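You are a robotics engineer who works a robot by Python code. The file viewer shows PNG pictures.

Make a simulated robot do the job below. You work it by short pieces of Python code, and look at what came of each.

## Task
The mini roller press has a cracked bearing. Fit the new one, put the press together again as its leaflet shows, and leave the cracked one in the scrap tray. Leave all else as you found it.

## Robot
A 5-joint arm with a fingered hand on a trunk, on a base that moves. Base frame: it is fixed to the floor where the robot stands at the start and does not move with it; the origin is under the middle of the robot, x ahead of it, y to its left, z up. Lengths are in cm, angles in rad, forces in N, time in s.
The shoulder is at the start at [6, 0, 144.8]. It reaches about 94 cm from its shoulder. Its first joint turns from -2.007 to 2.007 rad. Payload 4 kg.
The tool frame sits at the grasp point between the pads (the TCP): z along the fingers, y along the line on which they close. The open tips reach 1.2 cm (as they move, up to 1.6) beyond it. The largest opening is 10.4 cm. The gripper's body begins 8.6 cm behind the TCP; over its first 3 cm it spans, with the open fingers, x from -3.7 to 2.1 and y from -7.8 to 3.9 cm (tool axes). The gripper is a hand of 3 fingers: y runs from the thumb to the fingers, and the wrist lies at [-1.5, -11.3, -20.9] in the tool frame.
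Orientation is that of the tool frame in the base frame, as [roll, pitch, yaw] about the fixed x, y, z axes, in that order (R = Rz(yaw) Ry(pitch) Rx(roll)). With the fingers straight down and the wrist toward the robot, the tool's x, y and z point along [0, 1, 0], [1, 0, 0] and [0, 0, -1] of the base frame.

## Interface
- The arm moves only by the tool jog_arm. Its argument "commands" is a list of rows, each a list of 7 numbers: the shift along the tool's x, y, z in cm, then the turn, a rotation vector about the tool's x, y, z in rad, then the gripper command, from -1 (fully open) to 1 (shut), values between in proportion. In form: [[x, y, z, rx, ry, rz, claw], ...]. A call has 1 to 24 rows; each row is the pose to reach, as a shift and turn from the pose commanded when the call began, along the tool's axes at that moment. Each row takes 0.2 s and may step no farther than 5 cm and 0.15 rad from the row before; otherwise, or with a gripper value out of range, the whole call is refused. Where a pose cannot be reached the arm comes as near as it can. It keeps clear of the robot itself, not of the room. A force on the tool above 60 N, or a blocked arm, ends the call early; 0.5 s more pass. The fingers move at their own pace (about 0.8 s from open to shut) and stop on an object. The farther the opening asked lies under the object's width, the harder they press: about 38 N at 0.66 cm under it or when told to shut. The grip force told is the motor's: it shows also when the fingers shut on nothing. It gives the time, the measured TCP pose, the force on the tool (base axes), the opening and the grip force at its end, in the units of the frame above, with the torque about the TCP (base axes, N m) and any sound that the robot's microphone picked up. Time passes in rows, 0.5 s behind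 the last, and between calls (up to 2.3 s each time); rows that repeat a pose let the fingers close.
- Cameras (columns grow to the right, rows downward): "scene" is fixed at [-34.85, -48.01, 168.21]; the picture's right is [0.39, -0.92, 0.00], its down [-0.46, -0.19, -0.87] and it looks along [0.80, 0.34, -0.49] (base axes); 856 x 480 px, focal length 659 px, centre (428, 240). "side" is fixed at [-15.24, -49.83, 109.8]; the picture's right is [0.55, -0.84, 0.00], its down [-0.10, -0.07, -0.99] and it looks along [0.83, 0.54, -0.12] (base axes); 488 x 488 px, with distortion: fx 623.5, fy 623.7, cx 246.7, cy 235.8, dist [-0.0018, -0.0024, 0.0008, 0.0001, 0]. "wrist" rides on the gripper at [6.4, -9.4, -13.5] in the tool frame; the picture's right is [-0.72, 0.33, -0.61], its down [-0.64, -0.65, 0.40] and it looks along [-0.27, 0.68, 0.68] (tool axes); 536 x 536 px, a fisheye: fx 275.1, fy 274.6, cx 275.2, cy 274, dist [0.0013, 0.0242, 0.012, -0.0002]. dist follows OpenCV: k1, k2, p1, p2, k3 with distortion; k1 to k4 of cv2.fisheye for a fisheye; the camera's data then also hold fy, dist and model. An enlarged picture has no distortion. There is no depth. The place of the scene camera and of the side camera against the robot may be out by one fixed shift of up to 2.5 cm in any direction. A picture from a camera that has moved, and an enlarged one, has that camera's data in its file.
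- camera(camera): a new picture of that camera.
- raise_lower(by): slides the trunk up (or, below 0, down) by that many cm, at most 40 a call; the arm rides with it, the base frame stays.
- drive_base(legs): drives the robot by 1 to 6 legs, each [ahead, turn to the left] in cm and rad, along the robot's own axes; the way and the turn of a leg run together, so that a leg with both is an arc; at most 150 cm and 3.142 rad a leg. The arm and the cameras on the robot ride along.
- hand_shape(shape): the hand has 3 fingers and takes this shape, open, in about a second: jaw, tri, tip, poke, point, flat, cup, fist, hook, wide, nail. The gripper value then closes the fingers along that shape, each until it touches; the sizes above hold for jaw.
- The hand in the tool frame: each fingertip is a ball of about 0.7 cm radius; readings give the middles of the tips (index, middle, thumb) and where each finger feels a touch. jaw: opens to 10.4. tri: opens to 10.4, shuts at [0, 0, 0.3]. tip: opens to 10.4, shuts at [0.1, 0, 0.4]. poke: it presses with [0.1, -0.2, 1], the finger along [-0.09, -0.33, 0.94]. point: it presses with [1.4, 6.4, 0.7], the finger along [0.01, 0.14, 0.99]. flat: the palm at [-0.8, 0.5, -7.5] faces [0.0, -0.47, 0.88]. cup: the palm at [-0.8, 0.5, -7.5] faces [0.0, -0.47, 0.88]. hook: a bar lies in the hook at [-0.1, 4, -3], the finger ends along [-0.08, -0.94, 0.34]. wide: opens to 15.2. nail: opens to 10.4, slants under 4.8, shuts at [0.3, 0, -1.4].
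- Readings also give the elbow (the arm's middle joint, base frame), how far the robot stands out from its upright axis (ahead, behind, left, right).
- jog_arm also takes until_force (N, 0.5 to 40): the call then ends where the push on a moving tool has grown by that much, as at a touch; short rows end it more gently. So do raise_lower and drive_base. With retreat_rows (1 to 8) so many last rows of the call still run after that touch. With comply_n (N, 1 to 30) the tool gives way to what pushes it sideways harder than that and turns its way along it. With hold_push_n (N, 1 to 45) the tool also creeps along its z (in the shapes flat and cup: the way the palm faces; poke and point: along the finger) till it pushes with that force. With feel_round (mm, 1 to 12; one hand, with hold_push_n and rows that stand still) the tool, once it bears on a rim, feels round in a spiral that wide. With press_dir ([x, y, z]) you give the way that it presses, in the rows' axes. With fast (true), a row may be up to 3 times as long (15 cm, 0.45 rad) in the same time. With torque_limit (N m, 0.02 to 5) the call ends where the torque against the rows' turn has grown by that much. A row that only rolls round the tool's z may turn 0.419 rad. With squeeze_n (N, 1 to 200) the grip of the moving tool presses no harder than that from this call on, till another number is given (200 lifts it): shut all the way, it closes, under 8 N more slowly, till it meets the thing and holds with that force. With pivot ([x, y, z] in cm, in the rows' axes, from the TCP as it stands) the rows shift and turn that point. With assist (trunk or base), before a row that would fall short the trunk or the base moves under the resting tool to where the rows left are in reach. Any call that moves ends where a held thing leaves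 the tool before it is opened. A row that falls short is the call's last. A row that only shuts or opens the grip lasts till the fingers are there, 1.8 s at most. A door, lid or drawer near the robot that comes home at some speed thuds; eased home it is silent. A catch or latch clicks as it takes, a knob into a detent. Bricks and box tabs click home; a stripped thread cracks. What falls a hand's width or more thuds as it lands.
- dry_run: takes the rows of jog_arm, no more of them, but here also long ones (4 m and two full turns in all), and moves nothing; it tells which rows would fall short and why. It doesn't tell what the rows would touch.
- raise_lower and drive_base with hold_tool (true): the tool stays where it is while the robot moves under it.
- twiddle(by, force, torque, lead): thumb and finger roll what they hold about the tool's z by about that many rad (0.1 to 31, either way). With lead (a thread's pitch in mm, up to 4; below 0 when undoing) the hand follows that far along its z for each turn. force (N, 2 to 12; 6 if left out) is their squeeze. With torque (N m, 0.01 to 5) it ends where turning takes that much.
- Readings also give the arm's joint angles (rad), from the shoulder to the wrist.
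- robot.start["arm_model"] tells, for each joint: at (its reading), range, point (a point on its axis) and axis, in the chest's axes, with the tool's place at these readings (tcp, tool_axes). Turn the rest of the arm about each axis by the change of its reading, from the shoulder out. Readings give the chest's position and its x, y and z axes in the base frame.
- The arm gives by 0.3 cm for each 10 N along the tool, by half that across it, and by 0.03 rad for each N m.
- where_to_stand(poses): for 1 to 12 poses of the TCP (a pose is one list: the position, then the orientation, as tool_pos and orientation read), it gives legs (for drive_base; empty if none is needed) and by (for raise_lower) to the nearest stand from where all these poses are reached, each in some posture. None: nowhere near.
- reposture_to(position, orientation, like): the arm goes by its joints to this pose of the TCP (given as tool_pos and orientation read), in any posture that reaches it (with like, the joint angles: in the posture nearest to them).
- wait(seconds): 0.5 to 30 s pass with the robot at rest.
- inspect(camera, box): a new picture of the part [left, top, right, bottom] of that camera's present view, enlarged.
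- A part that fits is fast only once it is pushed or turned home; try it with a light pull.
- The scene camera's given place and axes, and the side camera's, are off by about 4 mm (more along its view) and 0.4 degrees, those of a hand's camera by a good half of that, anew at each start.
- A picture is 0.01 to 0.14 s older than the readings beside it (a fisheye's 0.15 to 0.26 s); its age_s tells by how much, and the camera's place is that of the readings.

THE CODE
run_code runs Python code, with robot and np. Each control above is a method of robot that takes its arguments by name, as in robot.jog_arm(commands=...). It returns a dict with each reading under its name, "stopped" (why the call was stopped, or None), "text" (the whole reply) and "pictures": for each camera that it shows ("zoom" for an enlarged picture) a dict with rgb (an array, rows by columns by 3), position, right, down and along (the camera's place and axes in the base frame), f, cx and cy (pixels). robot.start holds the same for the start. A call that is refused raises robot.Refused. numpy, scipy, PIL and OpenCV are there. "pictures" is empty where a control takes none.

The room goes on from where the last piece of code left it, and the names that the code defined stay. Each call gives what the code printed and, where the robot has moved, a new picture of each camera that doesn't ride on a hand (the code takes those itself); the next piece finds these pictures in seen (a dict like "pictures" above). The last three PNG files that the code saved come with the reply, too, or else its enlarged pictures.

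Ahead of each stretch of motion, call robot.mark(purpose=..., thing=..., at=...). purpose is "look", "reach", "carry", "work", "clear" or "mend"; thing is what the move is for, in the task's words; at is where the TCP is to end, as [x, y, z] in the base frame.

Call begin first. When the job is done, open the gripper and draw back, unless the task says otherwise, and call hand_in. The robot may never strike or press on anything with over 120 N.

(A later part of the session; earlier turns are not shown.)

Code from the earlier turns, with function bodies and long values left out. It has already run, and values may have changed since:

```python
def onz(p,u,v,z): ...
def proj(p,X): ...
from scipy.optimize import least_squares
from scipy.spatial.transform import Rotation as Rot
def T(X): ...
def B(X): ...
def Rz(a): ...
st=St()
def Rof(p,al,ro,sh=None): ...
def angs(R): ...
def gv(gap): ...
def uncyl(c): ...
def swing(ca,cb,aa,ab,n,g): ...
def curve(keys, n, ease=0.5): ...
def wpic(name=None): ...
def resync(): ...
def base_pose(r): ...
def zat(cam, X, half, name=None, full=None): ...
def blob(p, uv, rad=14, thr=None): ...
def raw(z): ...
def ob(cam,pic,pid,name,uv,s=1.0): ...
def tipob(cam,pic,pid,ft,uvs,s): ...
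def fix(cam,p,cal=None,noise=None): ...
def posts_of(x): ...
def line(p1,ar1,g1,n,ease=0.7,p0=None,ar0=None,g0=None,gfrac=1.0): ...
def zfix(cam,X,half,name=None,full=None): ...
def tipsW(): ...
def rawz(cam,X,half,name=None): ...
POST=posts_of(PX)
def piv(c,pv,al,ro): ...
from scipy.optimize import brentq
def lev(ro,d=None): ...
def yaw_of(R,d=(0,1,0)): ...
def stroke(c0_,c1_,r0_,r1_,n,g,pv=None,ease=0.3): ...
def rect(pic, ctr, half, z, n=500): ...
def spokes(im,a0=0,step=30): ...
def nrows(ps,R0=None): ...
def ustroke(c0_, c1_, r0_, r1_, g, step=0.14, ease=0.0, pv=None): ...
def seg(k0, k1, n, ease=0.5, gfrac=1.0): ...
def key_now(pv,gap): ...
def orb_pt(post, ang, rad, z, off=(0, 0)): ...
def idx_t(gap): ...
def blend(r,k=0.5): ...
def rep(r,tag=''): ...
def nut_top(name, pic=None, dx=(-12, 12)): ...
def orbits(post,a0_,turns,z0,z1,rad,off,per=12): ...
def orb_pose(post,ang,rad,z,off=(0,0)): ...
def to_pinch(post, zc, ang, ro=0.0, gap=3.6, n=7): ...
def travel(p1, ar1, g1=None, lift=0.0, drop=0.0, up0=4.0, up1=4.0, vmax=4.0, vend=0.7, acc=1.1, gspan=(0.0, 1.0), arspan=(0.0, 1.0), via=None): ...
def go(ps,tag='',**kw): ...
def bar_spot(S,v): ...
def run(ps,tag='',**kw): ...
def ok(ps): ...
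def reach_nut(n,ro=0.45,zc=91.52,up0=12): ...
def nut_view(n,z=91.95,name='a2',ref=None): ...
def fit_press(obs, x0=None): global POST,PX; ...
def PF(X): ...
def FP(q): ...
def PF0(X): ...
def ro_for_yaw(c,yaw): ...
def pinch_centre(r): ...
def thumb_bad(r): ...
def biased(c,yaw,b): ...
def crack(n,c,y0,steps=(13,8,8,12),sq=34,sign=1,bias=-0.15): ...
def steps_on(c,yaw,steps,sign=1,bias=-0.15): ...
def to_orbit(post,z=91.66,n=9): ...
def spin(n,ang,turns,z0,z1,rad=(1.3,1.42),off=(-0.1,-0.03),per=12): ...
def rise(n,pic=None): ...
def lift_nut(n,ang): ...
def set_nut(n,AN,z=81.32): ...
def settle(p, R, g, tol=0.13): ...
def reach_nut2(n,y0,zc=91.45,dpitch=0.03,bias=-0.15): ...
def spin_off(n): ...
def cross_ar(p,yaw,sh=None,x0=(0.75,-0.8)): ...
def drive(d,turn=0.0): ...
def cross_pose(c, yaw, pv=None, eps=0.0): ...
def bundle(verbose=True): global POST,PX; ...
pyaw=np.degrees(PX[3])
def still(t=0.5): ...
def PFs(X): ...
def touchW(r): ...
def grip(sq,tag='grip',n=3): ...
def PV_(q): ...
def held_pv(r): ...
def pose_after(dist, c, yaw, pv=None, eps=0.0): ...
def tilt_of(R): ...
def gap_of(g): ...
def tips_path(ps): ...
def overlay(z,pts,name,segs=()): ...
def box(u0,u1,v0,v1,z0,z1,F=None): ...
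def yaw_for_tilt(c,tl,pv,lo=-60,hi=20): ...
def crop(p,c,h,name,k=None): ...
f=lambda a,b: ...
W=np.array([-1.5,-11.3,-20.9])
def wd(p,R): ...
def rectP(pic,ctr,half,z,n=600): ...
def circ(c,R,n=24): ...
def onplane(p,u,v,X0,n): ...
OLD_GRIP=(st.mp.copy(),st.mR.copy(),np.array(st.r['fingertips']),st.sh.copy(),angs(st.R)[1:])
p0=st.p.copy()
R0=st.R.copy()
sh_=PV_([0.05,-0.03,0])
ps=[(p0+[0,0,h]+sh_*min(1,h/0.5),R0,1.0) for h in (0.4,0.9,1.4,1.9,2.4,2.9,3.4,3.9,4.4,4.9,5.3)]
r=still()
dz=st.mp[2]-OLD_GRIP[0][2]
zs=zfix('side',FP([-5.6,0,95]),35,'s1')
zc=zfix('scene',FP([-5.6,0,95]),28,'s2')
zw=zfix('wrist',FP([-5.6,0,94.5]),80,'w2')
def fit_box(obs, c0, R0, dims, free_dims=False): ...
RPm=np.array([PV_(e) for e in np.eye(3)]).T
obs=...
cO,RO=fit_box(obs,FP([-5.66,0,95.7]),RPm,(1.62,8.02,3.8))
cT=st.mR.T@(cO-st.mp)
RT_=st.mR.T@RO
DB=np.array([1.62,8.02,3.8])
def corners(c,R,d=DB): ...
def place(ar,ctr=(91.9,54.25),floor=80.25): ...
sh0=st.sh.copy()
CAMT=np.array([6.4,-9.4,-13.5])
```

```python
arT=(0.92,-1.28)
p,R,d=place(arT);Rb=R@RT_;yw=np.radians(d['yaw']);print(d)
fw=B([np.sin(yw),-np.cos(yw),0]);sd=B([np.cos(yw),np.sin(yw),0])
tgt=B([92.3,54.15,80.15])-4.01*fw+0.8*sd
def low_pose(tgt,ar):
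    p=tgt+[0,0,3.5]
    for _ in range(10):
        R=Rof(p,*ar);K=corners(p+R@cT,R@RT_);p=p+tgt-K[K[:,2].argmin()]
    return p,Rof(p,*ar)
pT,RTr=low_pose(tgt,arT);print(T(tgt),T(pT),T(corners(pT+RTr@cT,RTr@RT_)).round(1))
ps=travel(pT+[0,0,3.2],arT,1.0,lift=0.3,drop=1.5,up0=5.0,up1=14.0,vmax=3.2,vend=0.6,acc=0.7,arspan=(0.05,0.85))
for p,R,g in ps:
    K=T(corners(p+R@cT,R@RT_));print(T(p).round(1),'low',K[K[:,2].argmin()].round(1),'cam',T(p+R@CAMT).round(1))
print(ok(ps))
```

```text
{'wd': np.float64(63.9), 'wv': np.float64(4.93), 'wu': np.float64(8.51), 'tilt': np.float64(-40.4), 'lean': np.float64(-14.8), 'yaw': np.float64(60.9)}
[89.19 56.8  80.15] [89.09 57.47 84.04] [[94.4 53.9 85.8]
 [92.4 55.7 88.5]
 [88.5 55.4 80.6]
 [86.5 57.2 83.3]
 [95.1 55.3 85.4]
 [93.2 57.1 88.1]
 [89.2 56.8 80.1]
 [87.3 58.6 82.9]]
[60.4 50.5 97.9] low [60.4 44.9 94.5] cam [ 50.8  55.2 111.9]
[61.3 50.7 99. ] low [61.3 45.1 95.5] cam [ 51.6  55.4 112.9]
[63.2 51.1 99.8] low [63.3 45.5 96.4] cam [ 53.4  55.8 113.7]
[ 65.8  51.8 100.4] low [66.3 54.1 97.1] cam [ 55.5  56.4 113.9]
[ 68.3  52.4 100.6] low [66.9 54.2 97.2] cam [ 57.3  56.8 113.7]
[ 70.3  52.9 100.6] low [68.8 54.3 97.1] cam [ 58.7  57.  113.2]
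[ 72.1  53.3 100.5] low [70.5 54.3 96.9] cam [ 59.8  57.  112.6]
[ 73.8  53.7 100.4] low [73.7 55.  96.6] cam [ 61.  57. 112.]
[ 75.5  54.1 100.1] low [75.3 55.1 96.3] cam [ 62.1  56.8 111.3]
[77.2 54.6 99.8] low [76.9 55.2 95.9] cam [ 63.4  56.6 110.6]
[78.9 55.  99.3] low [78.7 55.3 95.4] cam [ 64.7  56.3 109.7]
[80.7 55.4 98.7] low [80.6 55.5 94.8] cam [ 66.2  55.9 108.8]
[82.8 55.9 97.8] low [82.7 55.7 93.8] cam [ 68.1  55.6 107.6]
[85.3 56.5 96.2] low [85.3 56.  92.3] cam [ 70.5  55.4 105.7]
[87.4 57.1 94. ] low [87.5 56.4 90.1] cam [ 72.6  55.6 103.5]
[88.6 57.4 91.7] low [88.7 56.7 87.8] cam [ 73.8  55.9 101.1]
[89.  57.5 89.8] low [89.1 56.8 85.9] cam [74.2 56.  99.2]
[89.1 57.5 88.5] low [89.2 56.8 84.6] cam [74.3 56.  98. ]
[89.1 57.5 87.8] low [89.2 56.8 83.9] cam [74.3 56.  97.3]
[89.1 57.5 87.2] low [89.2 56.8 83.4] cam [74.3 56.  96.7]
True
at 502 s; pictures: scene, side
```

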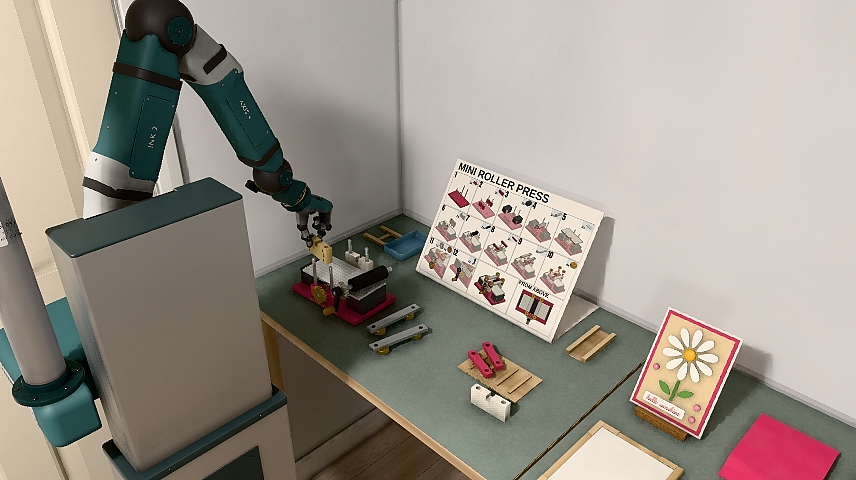

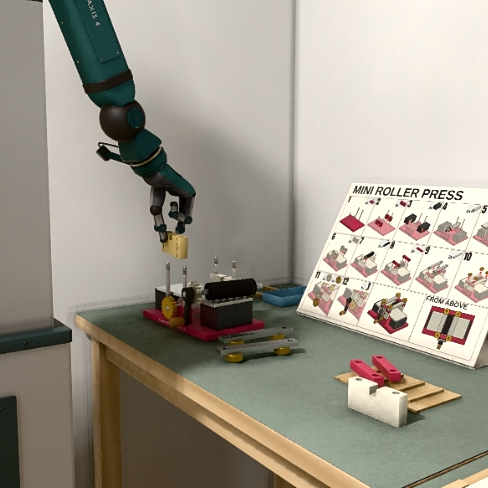

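```python
arT=(0.89,-1.37)
p,R,d=place(arT);yw=np.radians(d['yaw']);print(d)
fw=B([np.sin(yw),-np.cos(yw),0]);sd=B([np.cos(yw),np.sin(yw),0])
tgt=B([89.7,55.9,80.15])
pT,RTr=low_pose(tgt,arT);print(T(pT),T(corners(pT+RTr@cT,RTr@RT_)).round(1))
ps=travel(pT+[0,0,3.0],arT,1.0,lift=0.3,drop=1.5,up0=5.0,up1=14.0,vmax=3.2,vend=0.6,acc=0.7,arspan=(0.05,0.85))
if ok(ps):
    r=go(ps,'carry')
    r=still();print(r['fingertips'],r['touch'],T(r['mean force']))
    Kb=lambda:box(-DB[0]/2,DB[0]/2,-DB[1]/2,DB[1]/2,-DB[2]/2,DB[2]/2,lambda q:st.mp+st.mR@(cT+RT_@np.array(q)))
    TR=box(86.95,98.95,50.6,57.9,80.0,82.0,B)
    zc=zfix('scene',B([91,55,84]),35,'s2');overlay(zc,[tgt],'s2',Kb()+TR)
    zw=zfix('wrist',B([90.5,55,83.5]),85,'w2');overlay(zw,[tgt],'o',Kb()+TR)
```

```text
{'wd': np.float64(63.1), 'wv': np.float64(4.27), 'wu': np.float64(8.54), 'tilt': np.float64(-43.4), 'lean': np.float64(-16.1), 'yaw': np.float64(64.1)}
[89.39 56.74 84.  ] [[94.8 53.6 86.1]
 [92.6 55.4 88.7]
 [89.  54.5 80.6]
 [86.9 56.3 83.2]
 [95.5 55.  85.7]
 [93.3 56.8 88.2]
 [89.7 55.9 80.2]
 [87.5 57.7 82.7]]
carry t 506.8 | T [89.55 56.58 87.08] err [ 0.16 -0.16  0.08] [-2. -0.  4.] | F [-0.4 -0.6 -1. ] M [-0.01  0.03 -0.02] gap 1.08 ff 8.6 touch [[0.06, 0.58, 0.39], None, [0.01, -0.91, 0.33]]
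[[0.07, 1.02, 0.45], [-0.92, -0.27, -5.93], [0.0, -1.56, 0.29]] [[0.09, 0.56, 0.39], None, [0.07, -1.03, 0.33]] [-0.22  0.04 -0.31]
at 507 s; pictures: scene, side, s2.png, w2.png, o.png
```

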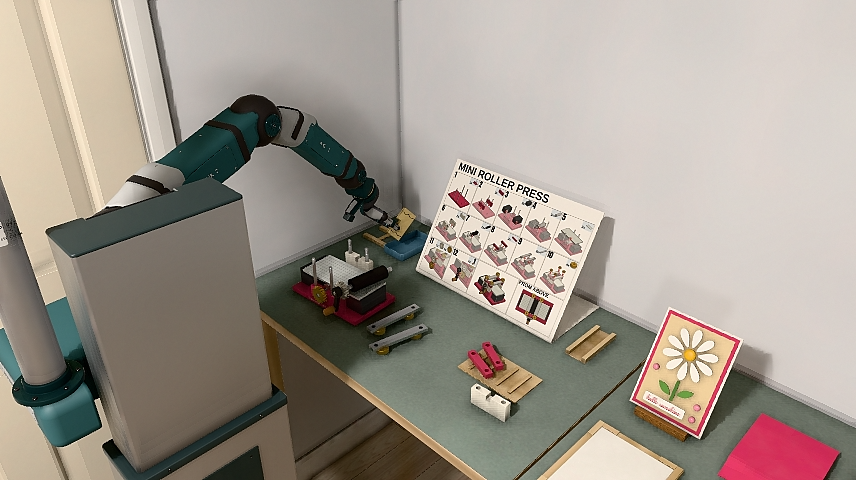

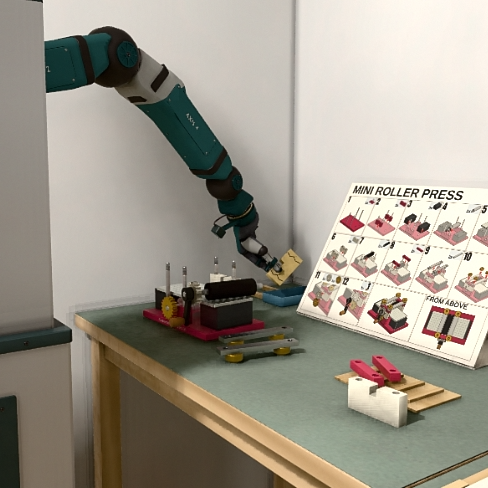

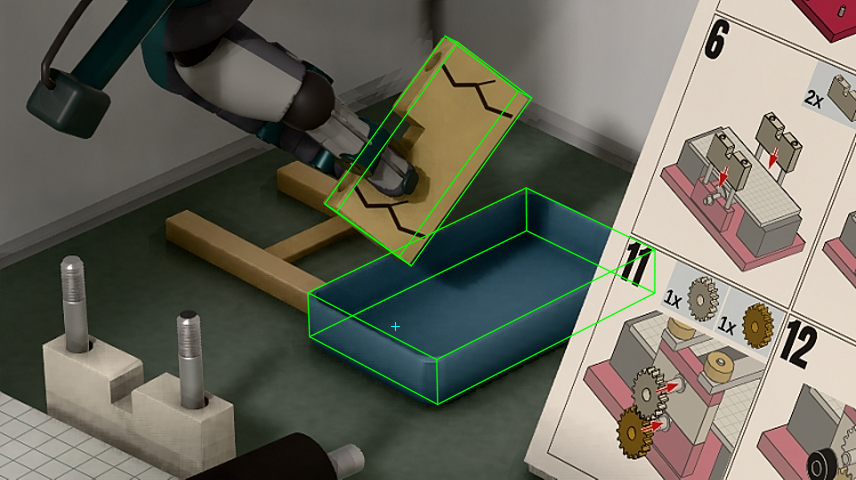

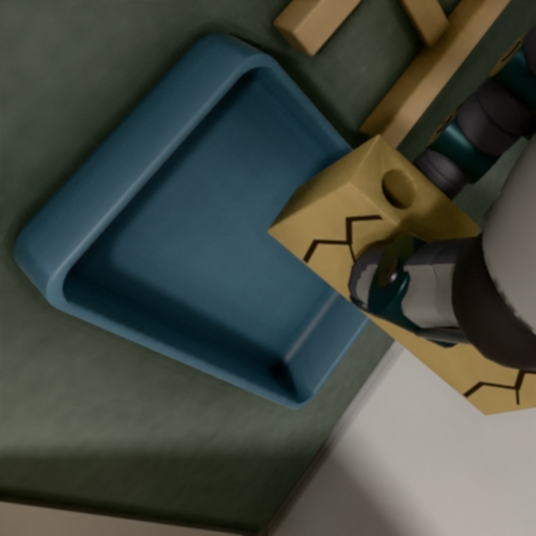

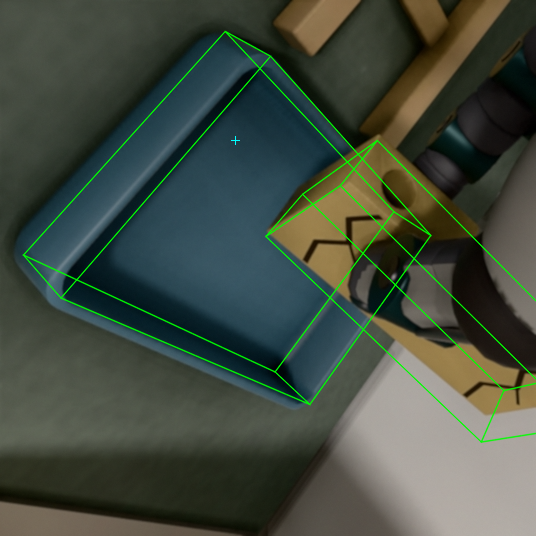

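```python
for uv in [(262,52),(57,297),(298,408)]: print(T(onz(zw,*uv,82.0)).round(2))
tgt=B([89.7,55.6,80.15]);pT,RTr=low_pose(tgt,arT)
ps=line(pT+[0,0,0.6],arT,1.0,4,ease=0.3)+[(pT+[0,0,h],RTr,1.0) for h in (0.4,0.22,0.08,-0.06,-0.2,-0.35)]
r=run(ps,'set',until_force=1.6)
r=still();print(r['fingertips'],r['touch'],T(r['mean force']),T(st.mp-pT))
zc=zfix('scene',B([91,55,83]),30,'s2');overlay(zc,[tgt],'s2',Kb()+TR)
zw=zfix('wrist',B([90.5,55,82.5]),85,'w2')
```

```text
[86.66 57.81 82.  ]
[86.86 50.58 82.  ]
[98.47 50.33 82.  ]
set t 509.8 | T [89.39 56.44 84.13] err [0. 0. 0.] [0. 0. 0.] | F [-0.3 -0.   0.8] M [0.   0.   0.03] gap 1.08 ff 9.6 touch [[0.11, 0.62, 0.39], None, [-0.1, -1.08, 0.3]]
    stopped in row 9: the force on the tool changed by as much as was asked; the commanded pose now lies on the row's line, as far along as the tool got
[[0.07, 1.02, 0.45], [-0.92, -0.27, -5.93], [-0.02, -1.6, 0.37]] [[0.03, 0.61, 0.43], None, [-0.1, -0.95, 0.28]] [-0.13  0.69  0.66] [-0.    0.    0.13]
at 510 s; pictures: scene, side, s2.png, w2.png
```

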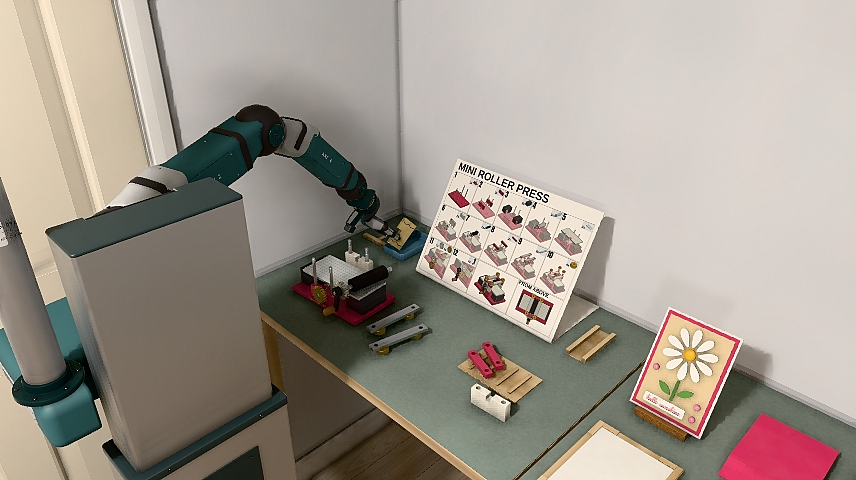

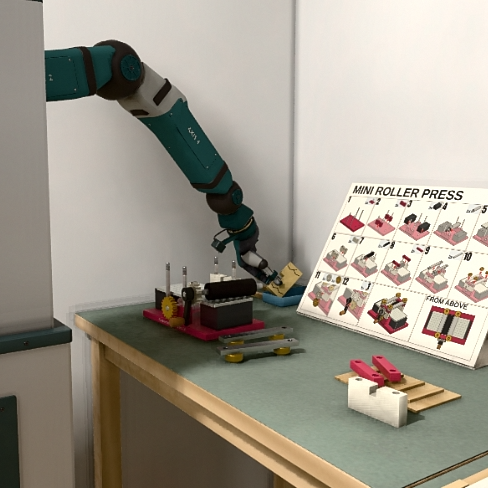

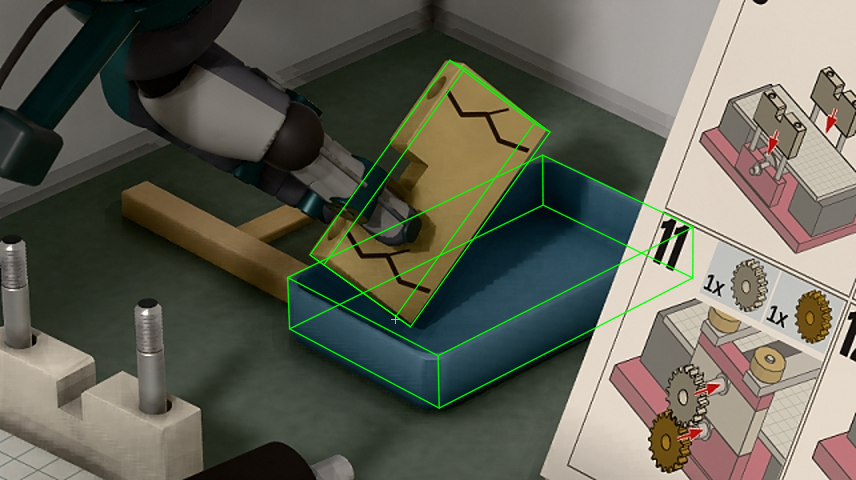

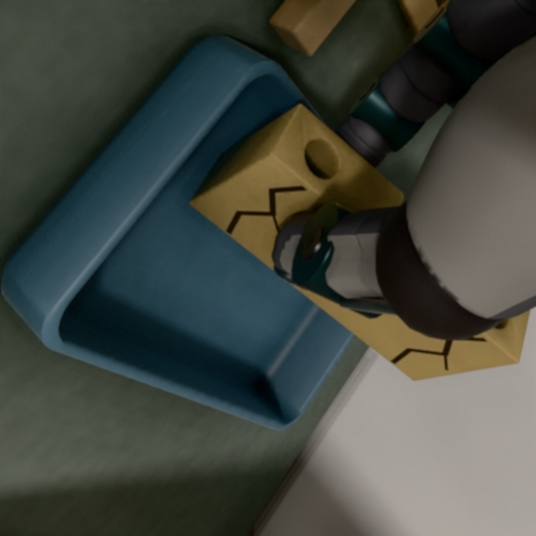

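```python
cb=st.mp+st.mR@cT;Rb=st.mR@RT_;K=corners(cb,Rb);k0=K[K[:,2].argmin()];ax=Rb[:,0]
pc=pinch_centre(st.r)
def lv(a): return (Rot.from_rotvec(ax*a).as_matrix()@Rb[:,1])[2]
a1=brentq(lv,-1.2,1.2);print(np.degrees(a1))
ar=angs(st.R)[1:];ps=[];p0=st.p.copy()
for t in np.linspace(0,1,10)[1:]:
    d=k0+Rot.from_rotvec(ax*a1*t).as_matrix()@(pc-k0)-pc
    d[2]=min(d[2],0)-0.08;d=d+sd*0.25*t
    p=p0+d;ps.append((p,Rof(p,*ar),1.0))
print([T(x[0]-p0).round(2).tolist() for x in ps])
print(T(corners(k0+Rot.from_rotvec(ax*a1).as_matrix()@(cb-k0)+sd*0.25,Rot.from_rotvec(ax*a1).as_matrix()@Rb)).round(1))
r=run(ps,'tip',squeeze_n=5,until_force=5)
r=still();print(r['fingertips'],r.get('touch'),T(r['mean force']))
zc=zfix('scene',B([91,55,83]),30,'s2');overlay(zc,[tgt],'s2',TR)
zw=zfix('wrist',B([91.5,55,82.5]),85,'w2')
```

```text
45.744330694964965
[[0.3, -0.1, -0.08], [0.61, -0.21, -0.08], [0.9, -0.33, -0.11], [1.19, -0.45, -0.18], [1.47, -0.58, -0.27], [1.73, -0.71, -0.39], [1.99, -0.84, -0.53], [2.22, -0.97, -0.69], [2.44, -1.1, -0.88]]
[[96.5 51.1 80.7]
 [96.9 52.  84.4]
 [89.2 54.4 80.7]
 [89.6 55.4 84.4]
 [97.1 52.5 80.3]
 [97.5 53.4 83.9]
 [89.8 55.8 80.3]
 [90.3 56.8 83.9]]
tip t 512.5 | T [91.75 55.51 83.51] err [-0.08  0.17  0.26] [ 4. -3. -1.] | F [0.7 0.3 1.9] M [-0.01 -0.04 -0.01] gap 1.29 ff 5.2 touch [[0.11, 0.46, 0.44], None, [0.16, -1.1, 0.29]]
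[[0.07, 1.02, 0.45], [-0.93, -0.19, -5.69], [-0.02, -1.72, 0.3]] [[0.08, 0.47, 0.38], None, [0.03, -1.14, 0.29]] [-0.08  0.03  2.69]
at 513 s; pictures: scene, side, s2.png, w2.png
```

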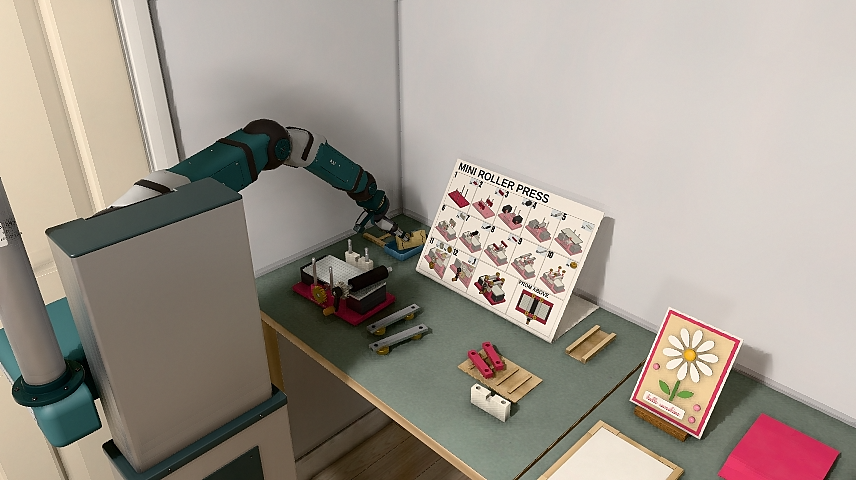

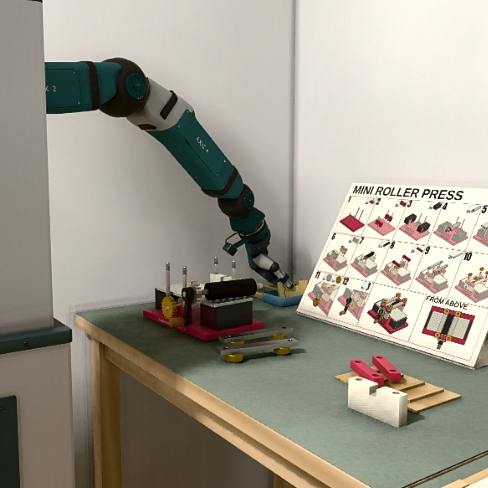

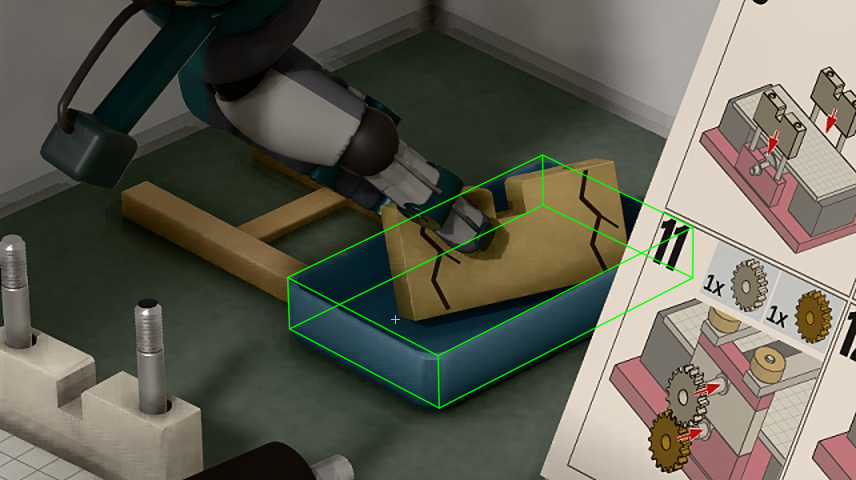

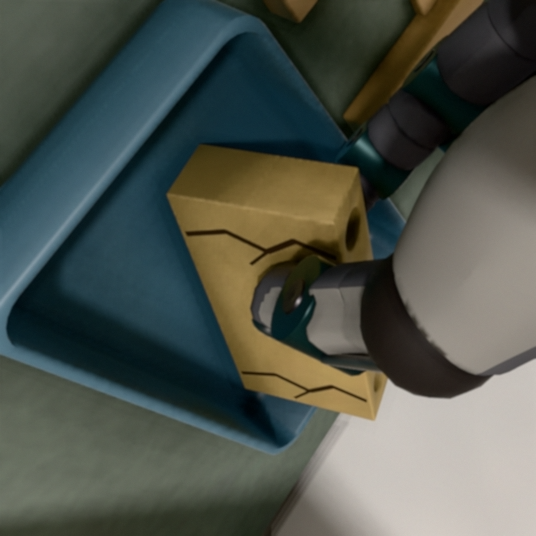

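```python
robot.mark(purpose='clear',thing='cracked bearing',at=[float(x) for x in st.p+[0,0,4]])
st.p=st.p+0.6*(st.mp-st.p);p0=st.p.copy();R0=st.R.copy()
ps=[(p0-sd*0.15,R0,gv(1.5)),(p0-sd*0.3+[0,0,0.1],R0,gv(1.9)),(p0-sd*0.45+[0,0,0.2],R0,gv(2.4)),(p0-sd*0.55+[0,0,0.3],R0,gv(2.9)),(p0-sd*0.55+[0,0,0.4],R0,gv(3.2))]
r=run(ps,'open')
r=still();print(r['fingertips'],r.get('touch'),T(r['mean force']))
zc=zfix('scene',B([91,55,83]),30,'s2')
zw=zfix('wrist',B([91.5,55,82.5]),85,'w2')
```

```text
open t 514.5 | T [91.52 54.95 83.61] err [ 0.01 -0.02 -0.24] [ 2. -1. -2.] | F [ 0.6 -0.3  0.4] M [0.03 0.01 0.  ] gap 3.08 ff 0.0 touch [[0.38, 2.98, 0.27], None, None]
[[-0.04, 2.27, 0.39], [-0.76, -0.32, -4.92], [-0.01, -2.39, 0.28]] [[0.38, 2.99, 0.16], None, None] [-0.32 -0.36  0.22]
at 515 s; pictures: scene, side, s2.png, w2.png
```

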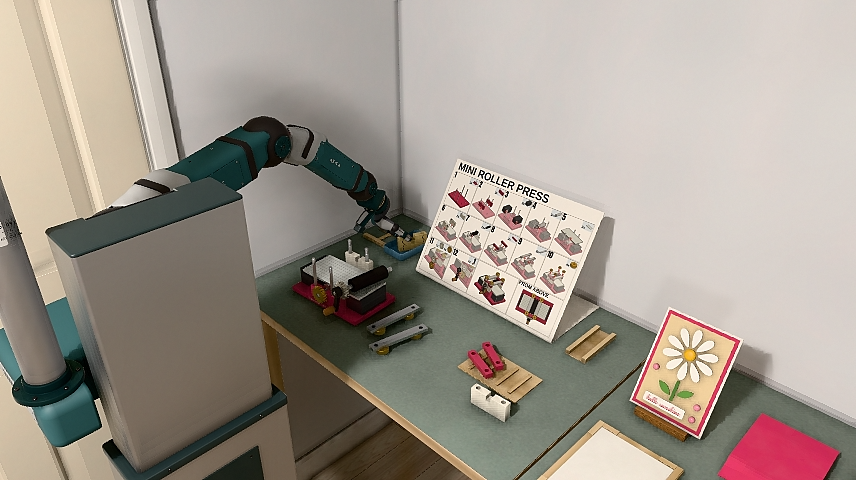

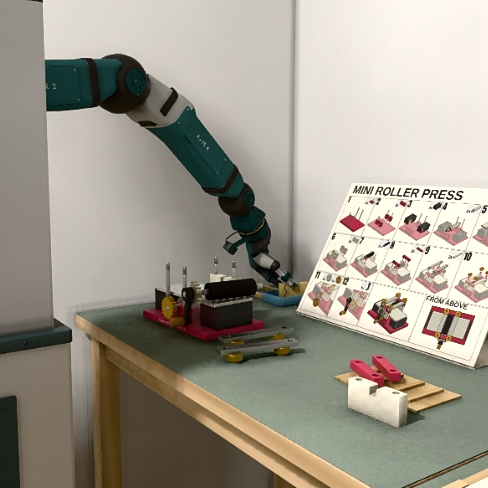

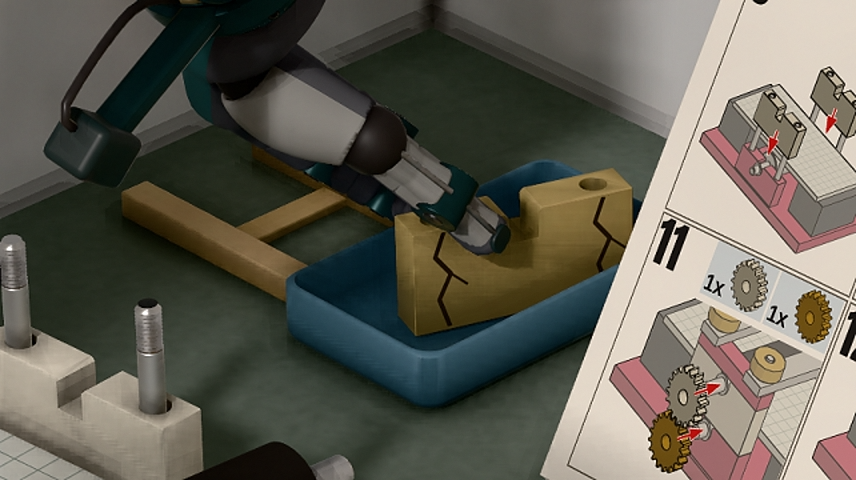

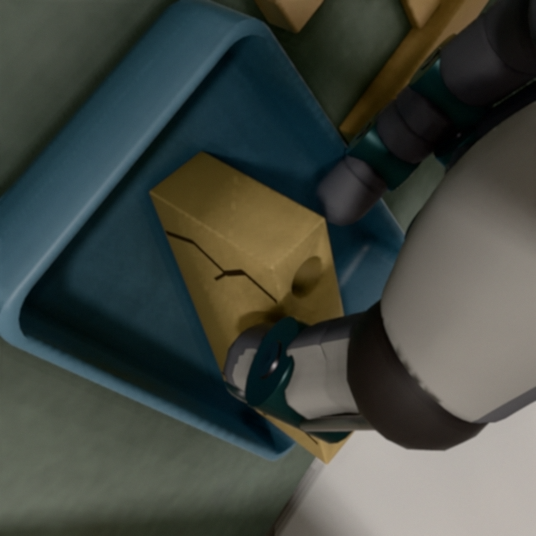

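```python
cN=B([61.03,1.40,82.75]);yN=3.0
dN=(1.40-44.2*np.tan(np.radians(11.5)))-T(st.sh)[1];print(dN)
pP,RP,arP=pose_after(dN,cN+[0,0,13.5],yN-90,np.array([0.02,-0.1,0.37]))
print(T(pP),arP)
ps=travel(pP,arP,gv(3.2),lift=3.0,drop=0.0,up0=16.0,up1=3.0,vmax=4.2,vend=0.8,arspan=(0.15,1.0))
print([T(x[0]).round(0).tolist() for x in ps])
if ok(ps):
    r=go(ps,'back')
    r=still()
    zc=zfix('scene',B([91,55,83]),30,'s2')
    ZP_side=zfix('side',FP([-5.62,0,90.5]),22,'s1');overlay(ZP_side,list(POST.values()),'s1')
    ZP_scene=zfix('scene',FP([-5.62,0,90.5]),20,'s3');overlay(ZP_scene,list(POST.values()),'s3')
```

```text
-48.79113337356523
[61.49 50.15 96.62] [0.92 0.13]
[[92.0, 55.0, 84.0], [92.0, 55.0, 85.0], [92.0, 55.0, 86.0], [91.0, 55.0, 88.0], [90.0, 55.0, 91.0], [88.0, 54.0, 95.0], [85.0, 54.0, 96.0], [83.0, 54.0, 97.0], [81.0, 53.0, 98.0], [79.0, 53.0, 98.0], [77.0, 53.0, 99.0], [76.0, 52.0, 99.0], [74.0, 52.0, 99.0], [72.0, 52.0, 99.0], [70.0, 51.0, 99.0], [68.0, 51.0, 99.0], [65.0, 51.0, 98.0], [62.0, 50.0, 98.0], [61.0, 50.0, 97.0]]
back t 519.4 | T [61.44 50.35 96.69] err [-0.05  0.21  0.07] [ 4. -4.  0.] | F [ 0.1 -0.7 -0.2] M [0.   0.02 0.  ] gap 3.18 ff 0.1 touch None
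at 520 s; pictures: scene, side, s2.png, s1.png, s3.png
```

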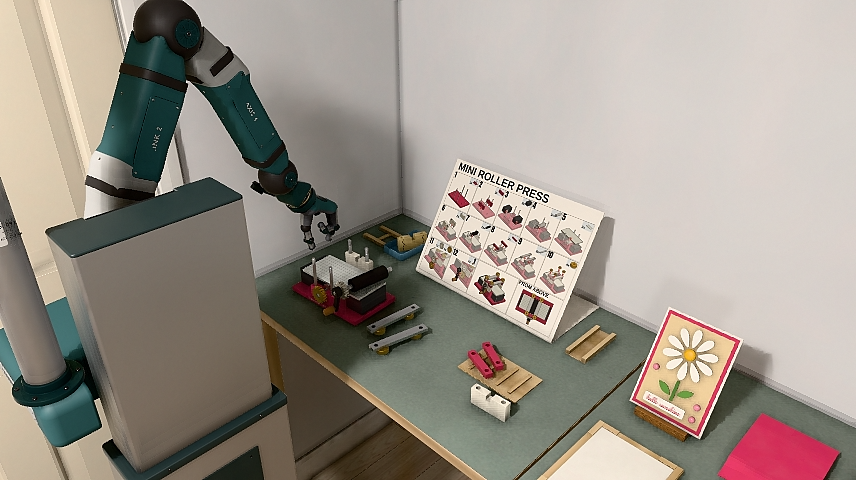

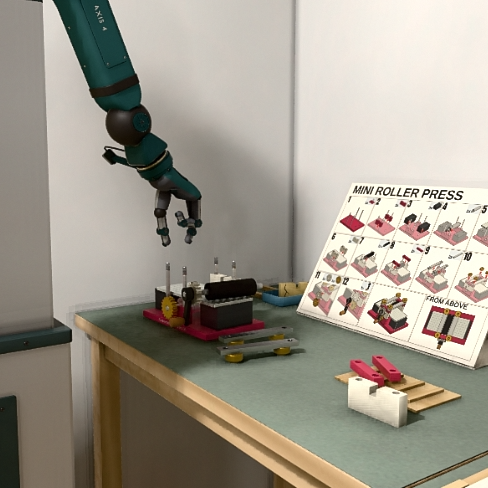

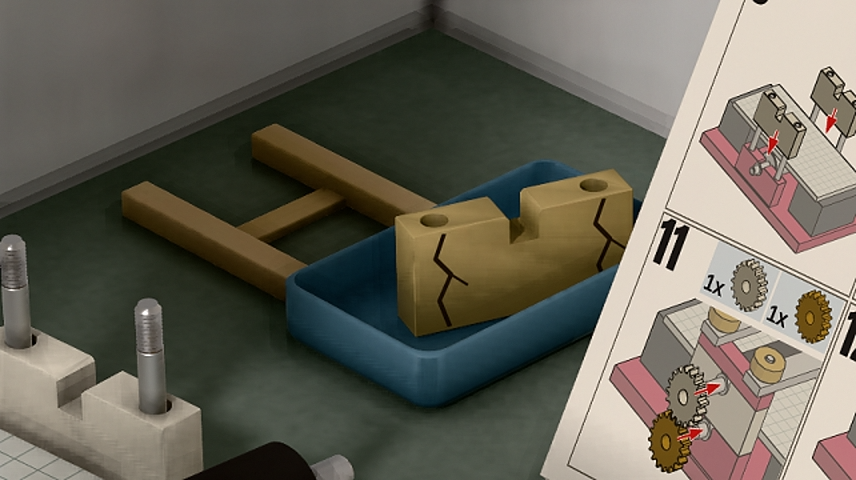

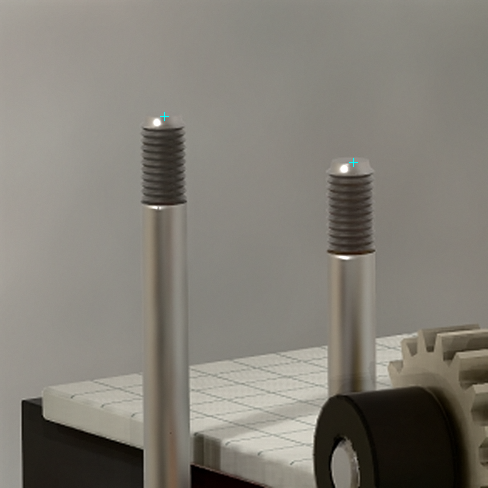

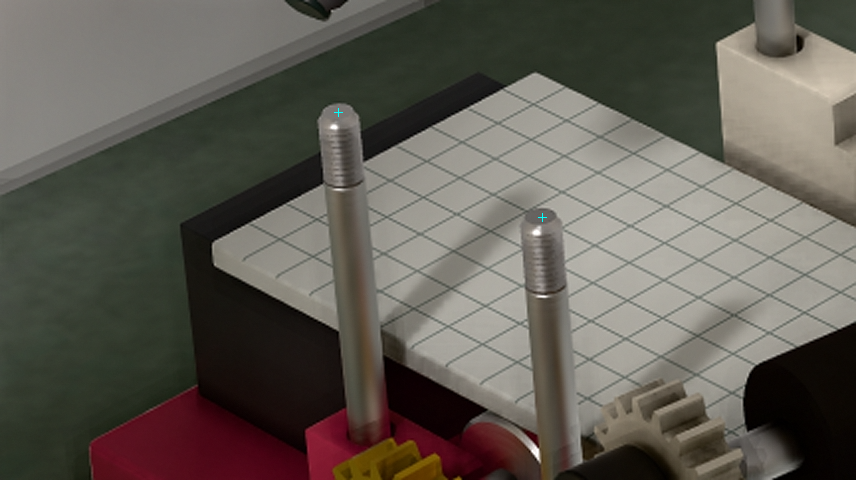

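```python
robot.mark(purpose='reach',thing='new bearing',at=[float(x) for x in cN+[0,0,0.35]])
r=drive(dN)
pN,RN,arN=cross_pose(cN,yN-90,np.array([0.02,-0.12,0.37]))
ps=line(pN+[0,0,3.4],arN,gv(3.2),6,ease=0.7)
if ok(ps):
    r=run(ps,'approach')
    r=still();print(T(tipsW()).round(2))
    NB=lambda q:B(np.array([61.1,-0.15,81.65])+Rz(np.radians(yN))@np.array(q))
    zw=zfix('wrist',B([61.1,0,82.5]),80,'w2');overlay(zw,[],'o',box(-0.8,0.8,-4.02,4.02,-1.9,1.9,NB))
```

```text
drive t 522.9 | T [61.23  1.96 96.58] err [0. 0. 0.] [0. 0. 0.] | F [-0.6  0.1  0.4] M [-0.03 -0.    0.01] gap 3.18 ff 0.0 touch None
base [ 16.5  -13.6   89.88] shoulder [ 16.63  -7.55 117.87]
approach t 524.5 | T [60.93  1.27 86.6 ] err [-0.22 -0.09  0.08] [-2.  0.  2.] | F [-0.6  0.8 -0.1] M [-0.02  0.    0.01] gap 3.18 ff 0.0 touch None
[[63.21  1.38 86.19]
 [60.57  0.05 91.28]
 [58.55  1.15 86.3 ]]
at 525 s; pictures: scene, side, w2.png, o.png
```

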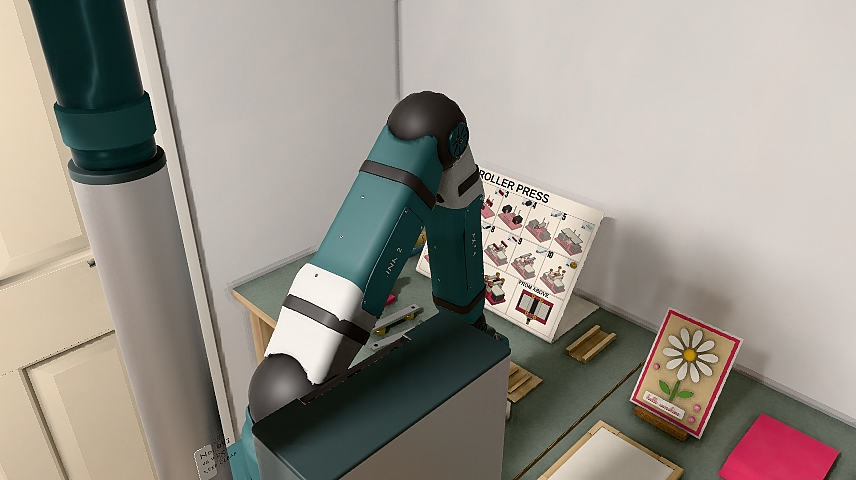

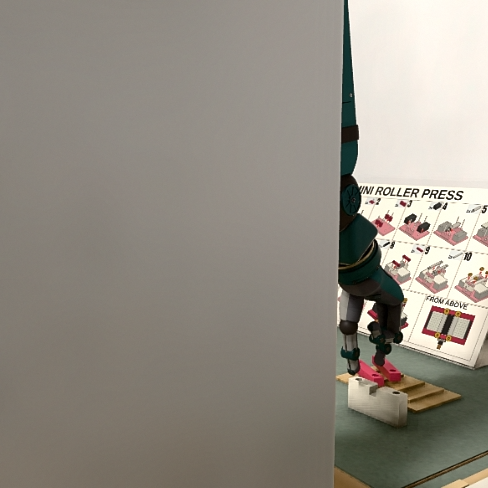

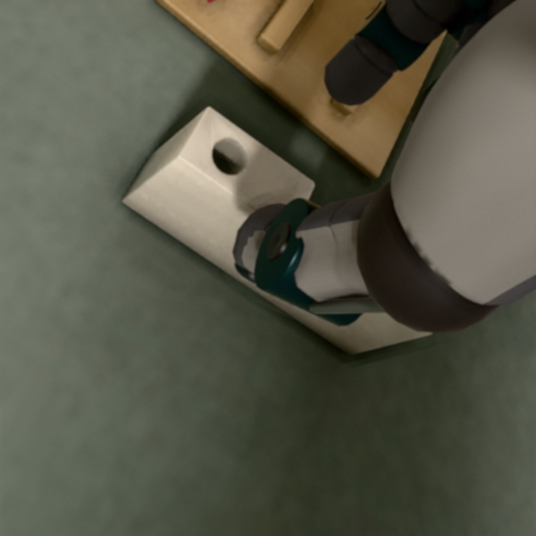

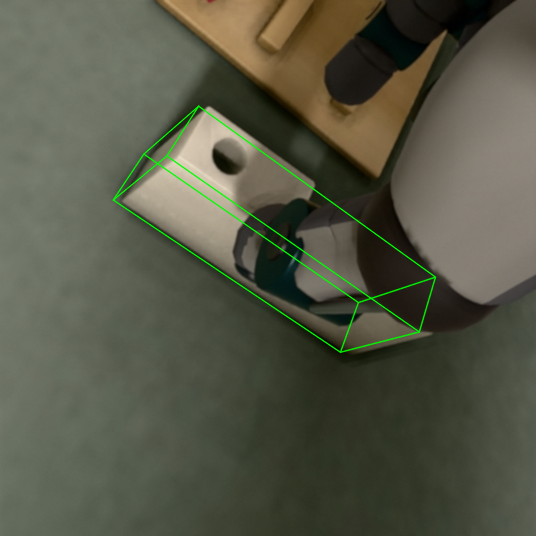

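```python
cN=B([61.04,1.15,82.66])
pN,RN,arN=cross_pose(cN,yN-90,np.array([0.02,-0.17,0.37]))
ps=line(pN,arN,gv(2.6),5,ease=0.6)
r=run(ps,'down',until_force=3)
print(T(tipsW()).round(2),r.get('touch'))
r=still()
zs=zfix('side',B([61.1,0,83]),45,'s1');overlay(zs,list(tipsW()),'s1')
```

```text
down t 527.2 | T [61.33  0.92 83.15] err [ 0.11 -0.19  0.12] [-0.  1. -0.] | F [1.  0.1 0.8] M [-0.01 -0.03 -0.01] gap 2.72 ff 0.1 touch None
[[63.33  1.08 82.76]
 [60.95 -0.29 87.86]
 [59.29  0.84 82.86]] None
at 528 s; pictures: scene, side, s1.png
```

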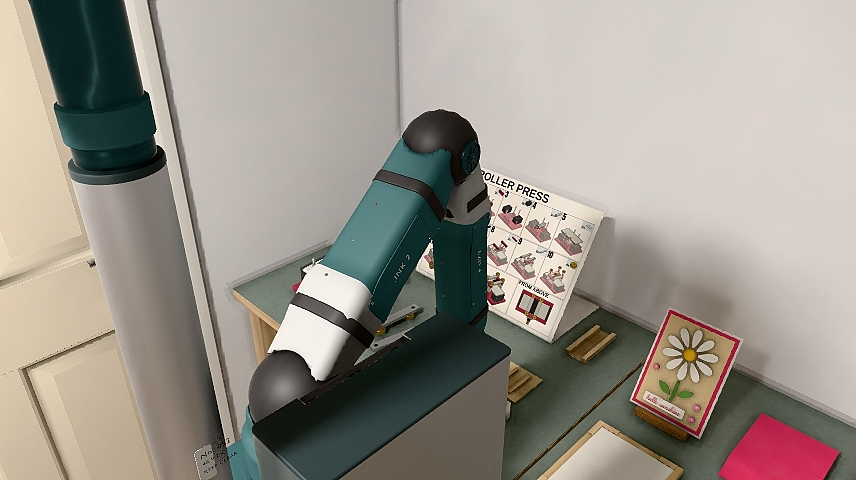

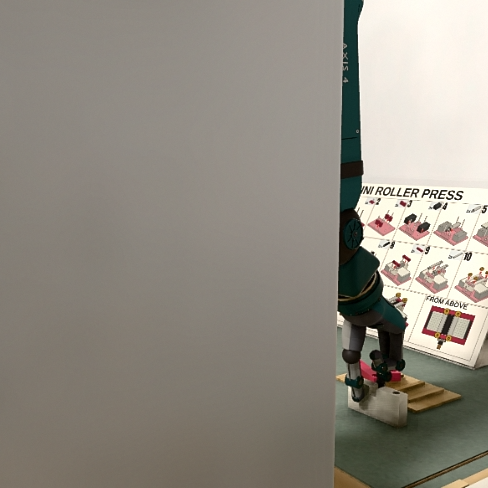

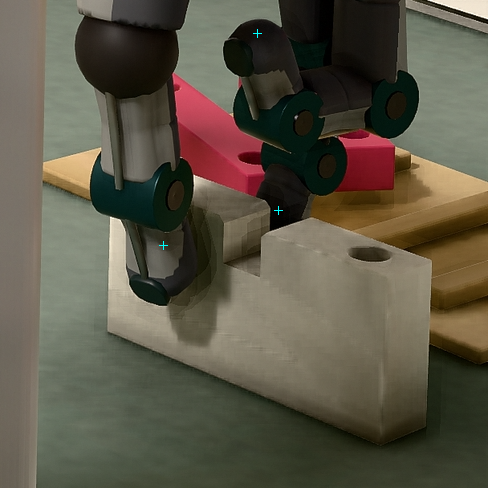

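```python
d=cN-pinch_centre(st.r)+B([0.04,0.05,0]);print(T(d))
p1=st.mp+d
r=run([(p1,RN,gv(2.6)),(p1,RN,gv(2.6))],'centre')
print(T(tipsW()).round(2),r.get('touch'))
r=grip(9)
print(T(tipsW()).round(2),r.get('touch'),r['fingertips'])
r=still();print(T(r['mean force']),T(r['wrist_torque']),r['fingertips'])
zs=zfix('side',B([61.1,0,83]),45,'s1')
zw=zfix('wrist',B([61.1,0,82]),80,'w2')
```

```text
[-0.22  0.24 -0.15]
centre t 528.2 | T [60.94  1.06 83.  ] err [-0.16 -0.1   0.  ] [-0.  1. -0.] | F [0.3 0.2 0.2] M [-0.   -0.02 -0.02] gap 2.72 ff 0.0 touch None
[[62.94  1.22 82.61]
 [60.56 -0.15 87.71]
 [58.9   0.97 82.71]] None
grip t 529.7 | T [60.94  1.06 82.99] err [-0.08 -0.05 -0.01] [-0.  0. -0.] | F [-0.1  0.1  0.1] M [ 0.03  0.   -0.02] gap 1.44 ff 8.7 touch [[0.07, 0.95, 0.28], None, [0.05, -0.72, 0.35]]
[[62.23  1.21 82.55]
 [60.72 -0.17 88.06]
 [59.65  0.98 82.76]] [[0.07, 0.95, 0.28], None, [0.05, -0.72, 0.35]] [[0.05, 1.3, 0.44], [-0.84, -0.28, -5.14], [-0.03, -1.29, 0.23]]
[ 0.21 -0.18 -0.01] [0.01 0.01 0.03] [[0.0, 1.3, 0.2], [-0.81, -0.29, -5.48], [-0.03, -1.29, 0.23]]
at 530 s; pictures: scene, side, s1.png, w2.png
```

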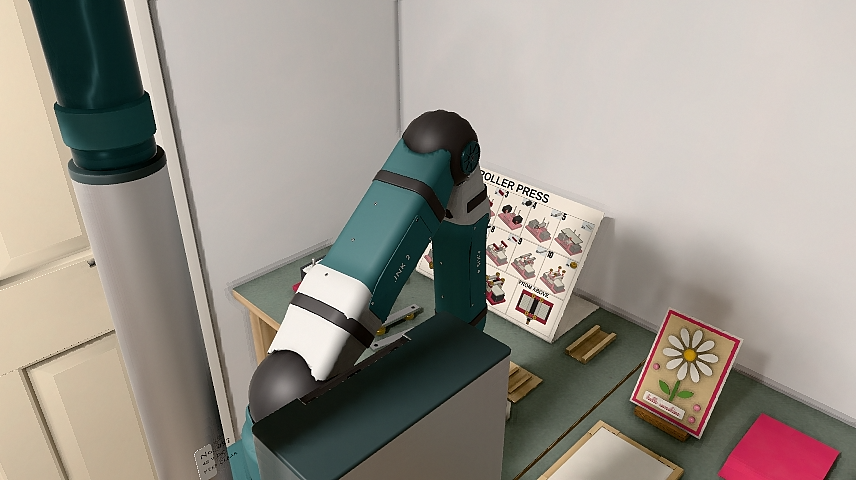

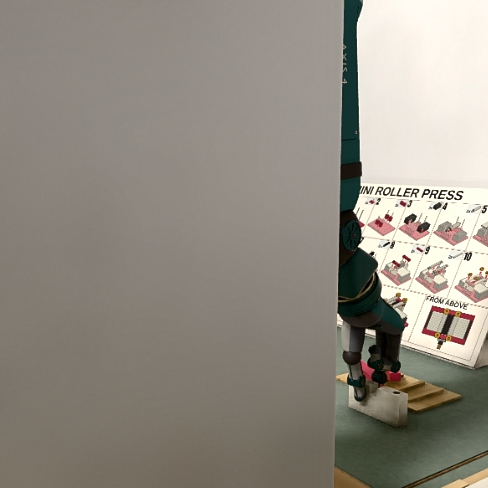

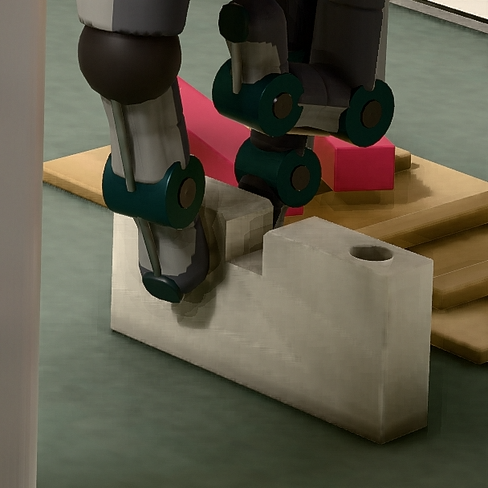

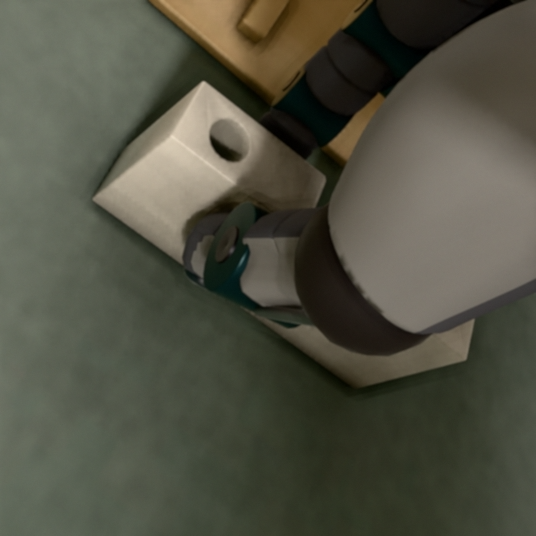

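```python
NEW_GRIP=(st.mp.copy(),st.mR.copy(),np.array(st.r['fingertips']),st.sh.copy(),angs(st.R)[1:])
cI=FP([-5.62,1.5,87.6])
robot.mark(purpose='carry',thing='new bearing',at=[float(x) for x in cI+[0,0,0.3]])
dA=41.0-T(st.sh)[1]
pP,RP,arP=pose_after(dA,cI+[0,0,9.3],pyaw-90,np.array([0.0,0.0,0.22]))
ps=travel(pP,arP,1.0,lift=3.0,drop=0.0,up0=6.0,up1=-2.0,vmax=2.6,vend=0.5,acc=0.6)
print([T(x[0]).round(1).tolist() for x in ps])
if ok(ps):
    r=go(ps,'lift')
    r=still();print(r['fingertips'],r['touch'],T(r['mean force']))
    zs=zfix('side',st.mp+B([0,-1.5,-1.5]),45,'s1')
    zw=zfix('wrist',st.mp+B([0,-1.5,-1.5]),80,'w2')
```

```text
[[61.0, 1.1, 83.5], [61.0, 1.1, 83.9], [61.0, 1.1, 84.4], [61.0, 1.1, 84.9], [61.0, 1.1, 85.7], [61.0, 1.1, 87.0], [60.9, 1.1, 88.8], [60.7, 1.2, 91.2], [60.3, 1.4, 93.4], [60.0, 1.6, 95.2], [59.9, 1.7, 96.4], [59.8, 1.7, 97.1]]
lift t 533.1 | T [59.99  1.59 97.02] err [ 0.17 -0.09 -0.1 ] [-1. -2.  2.] | F [ 0.7  0.8 -1.2] M [-0.01 -0.01 -0.01] gap 1.37 ff 9.2 touch [[0.09, 0.81, 0.33], None, [-0.01, -0.83, 0.22]]
[[0.0, 1.3, 0.2], [-0.7, -0.3, -5.82], [-0.03, -1.29, 0.23]] [[0.03, 0.8, 0.34], None, [-0.07, -0.81, 0.32]] [-0.01 -0.22 -0.32]
at 534 s; pictures: scene, side, s1.png, w2.png
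```

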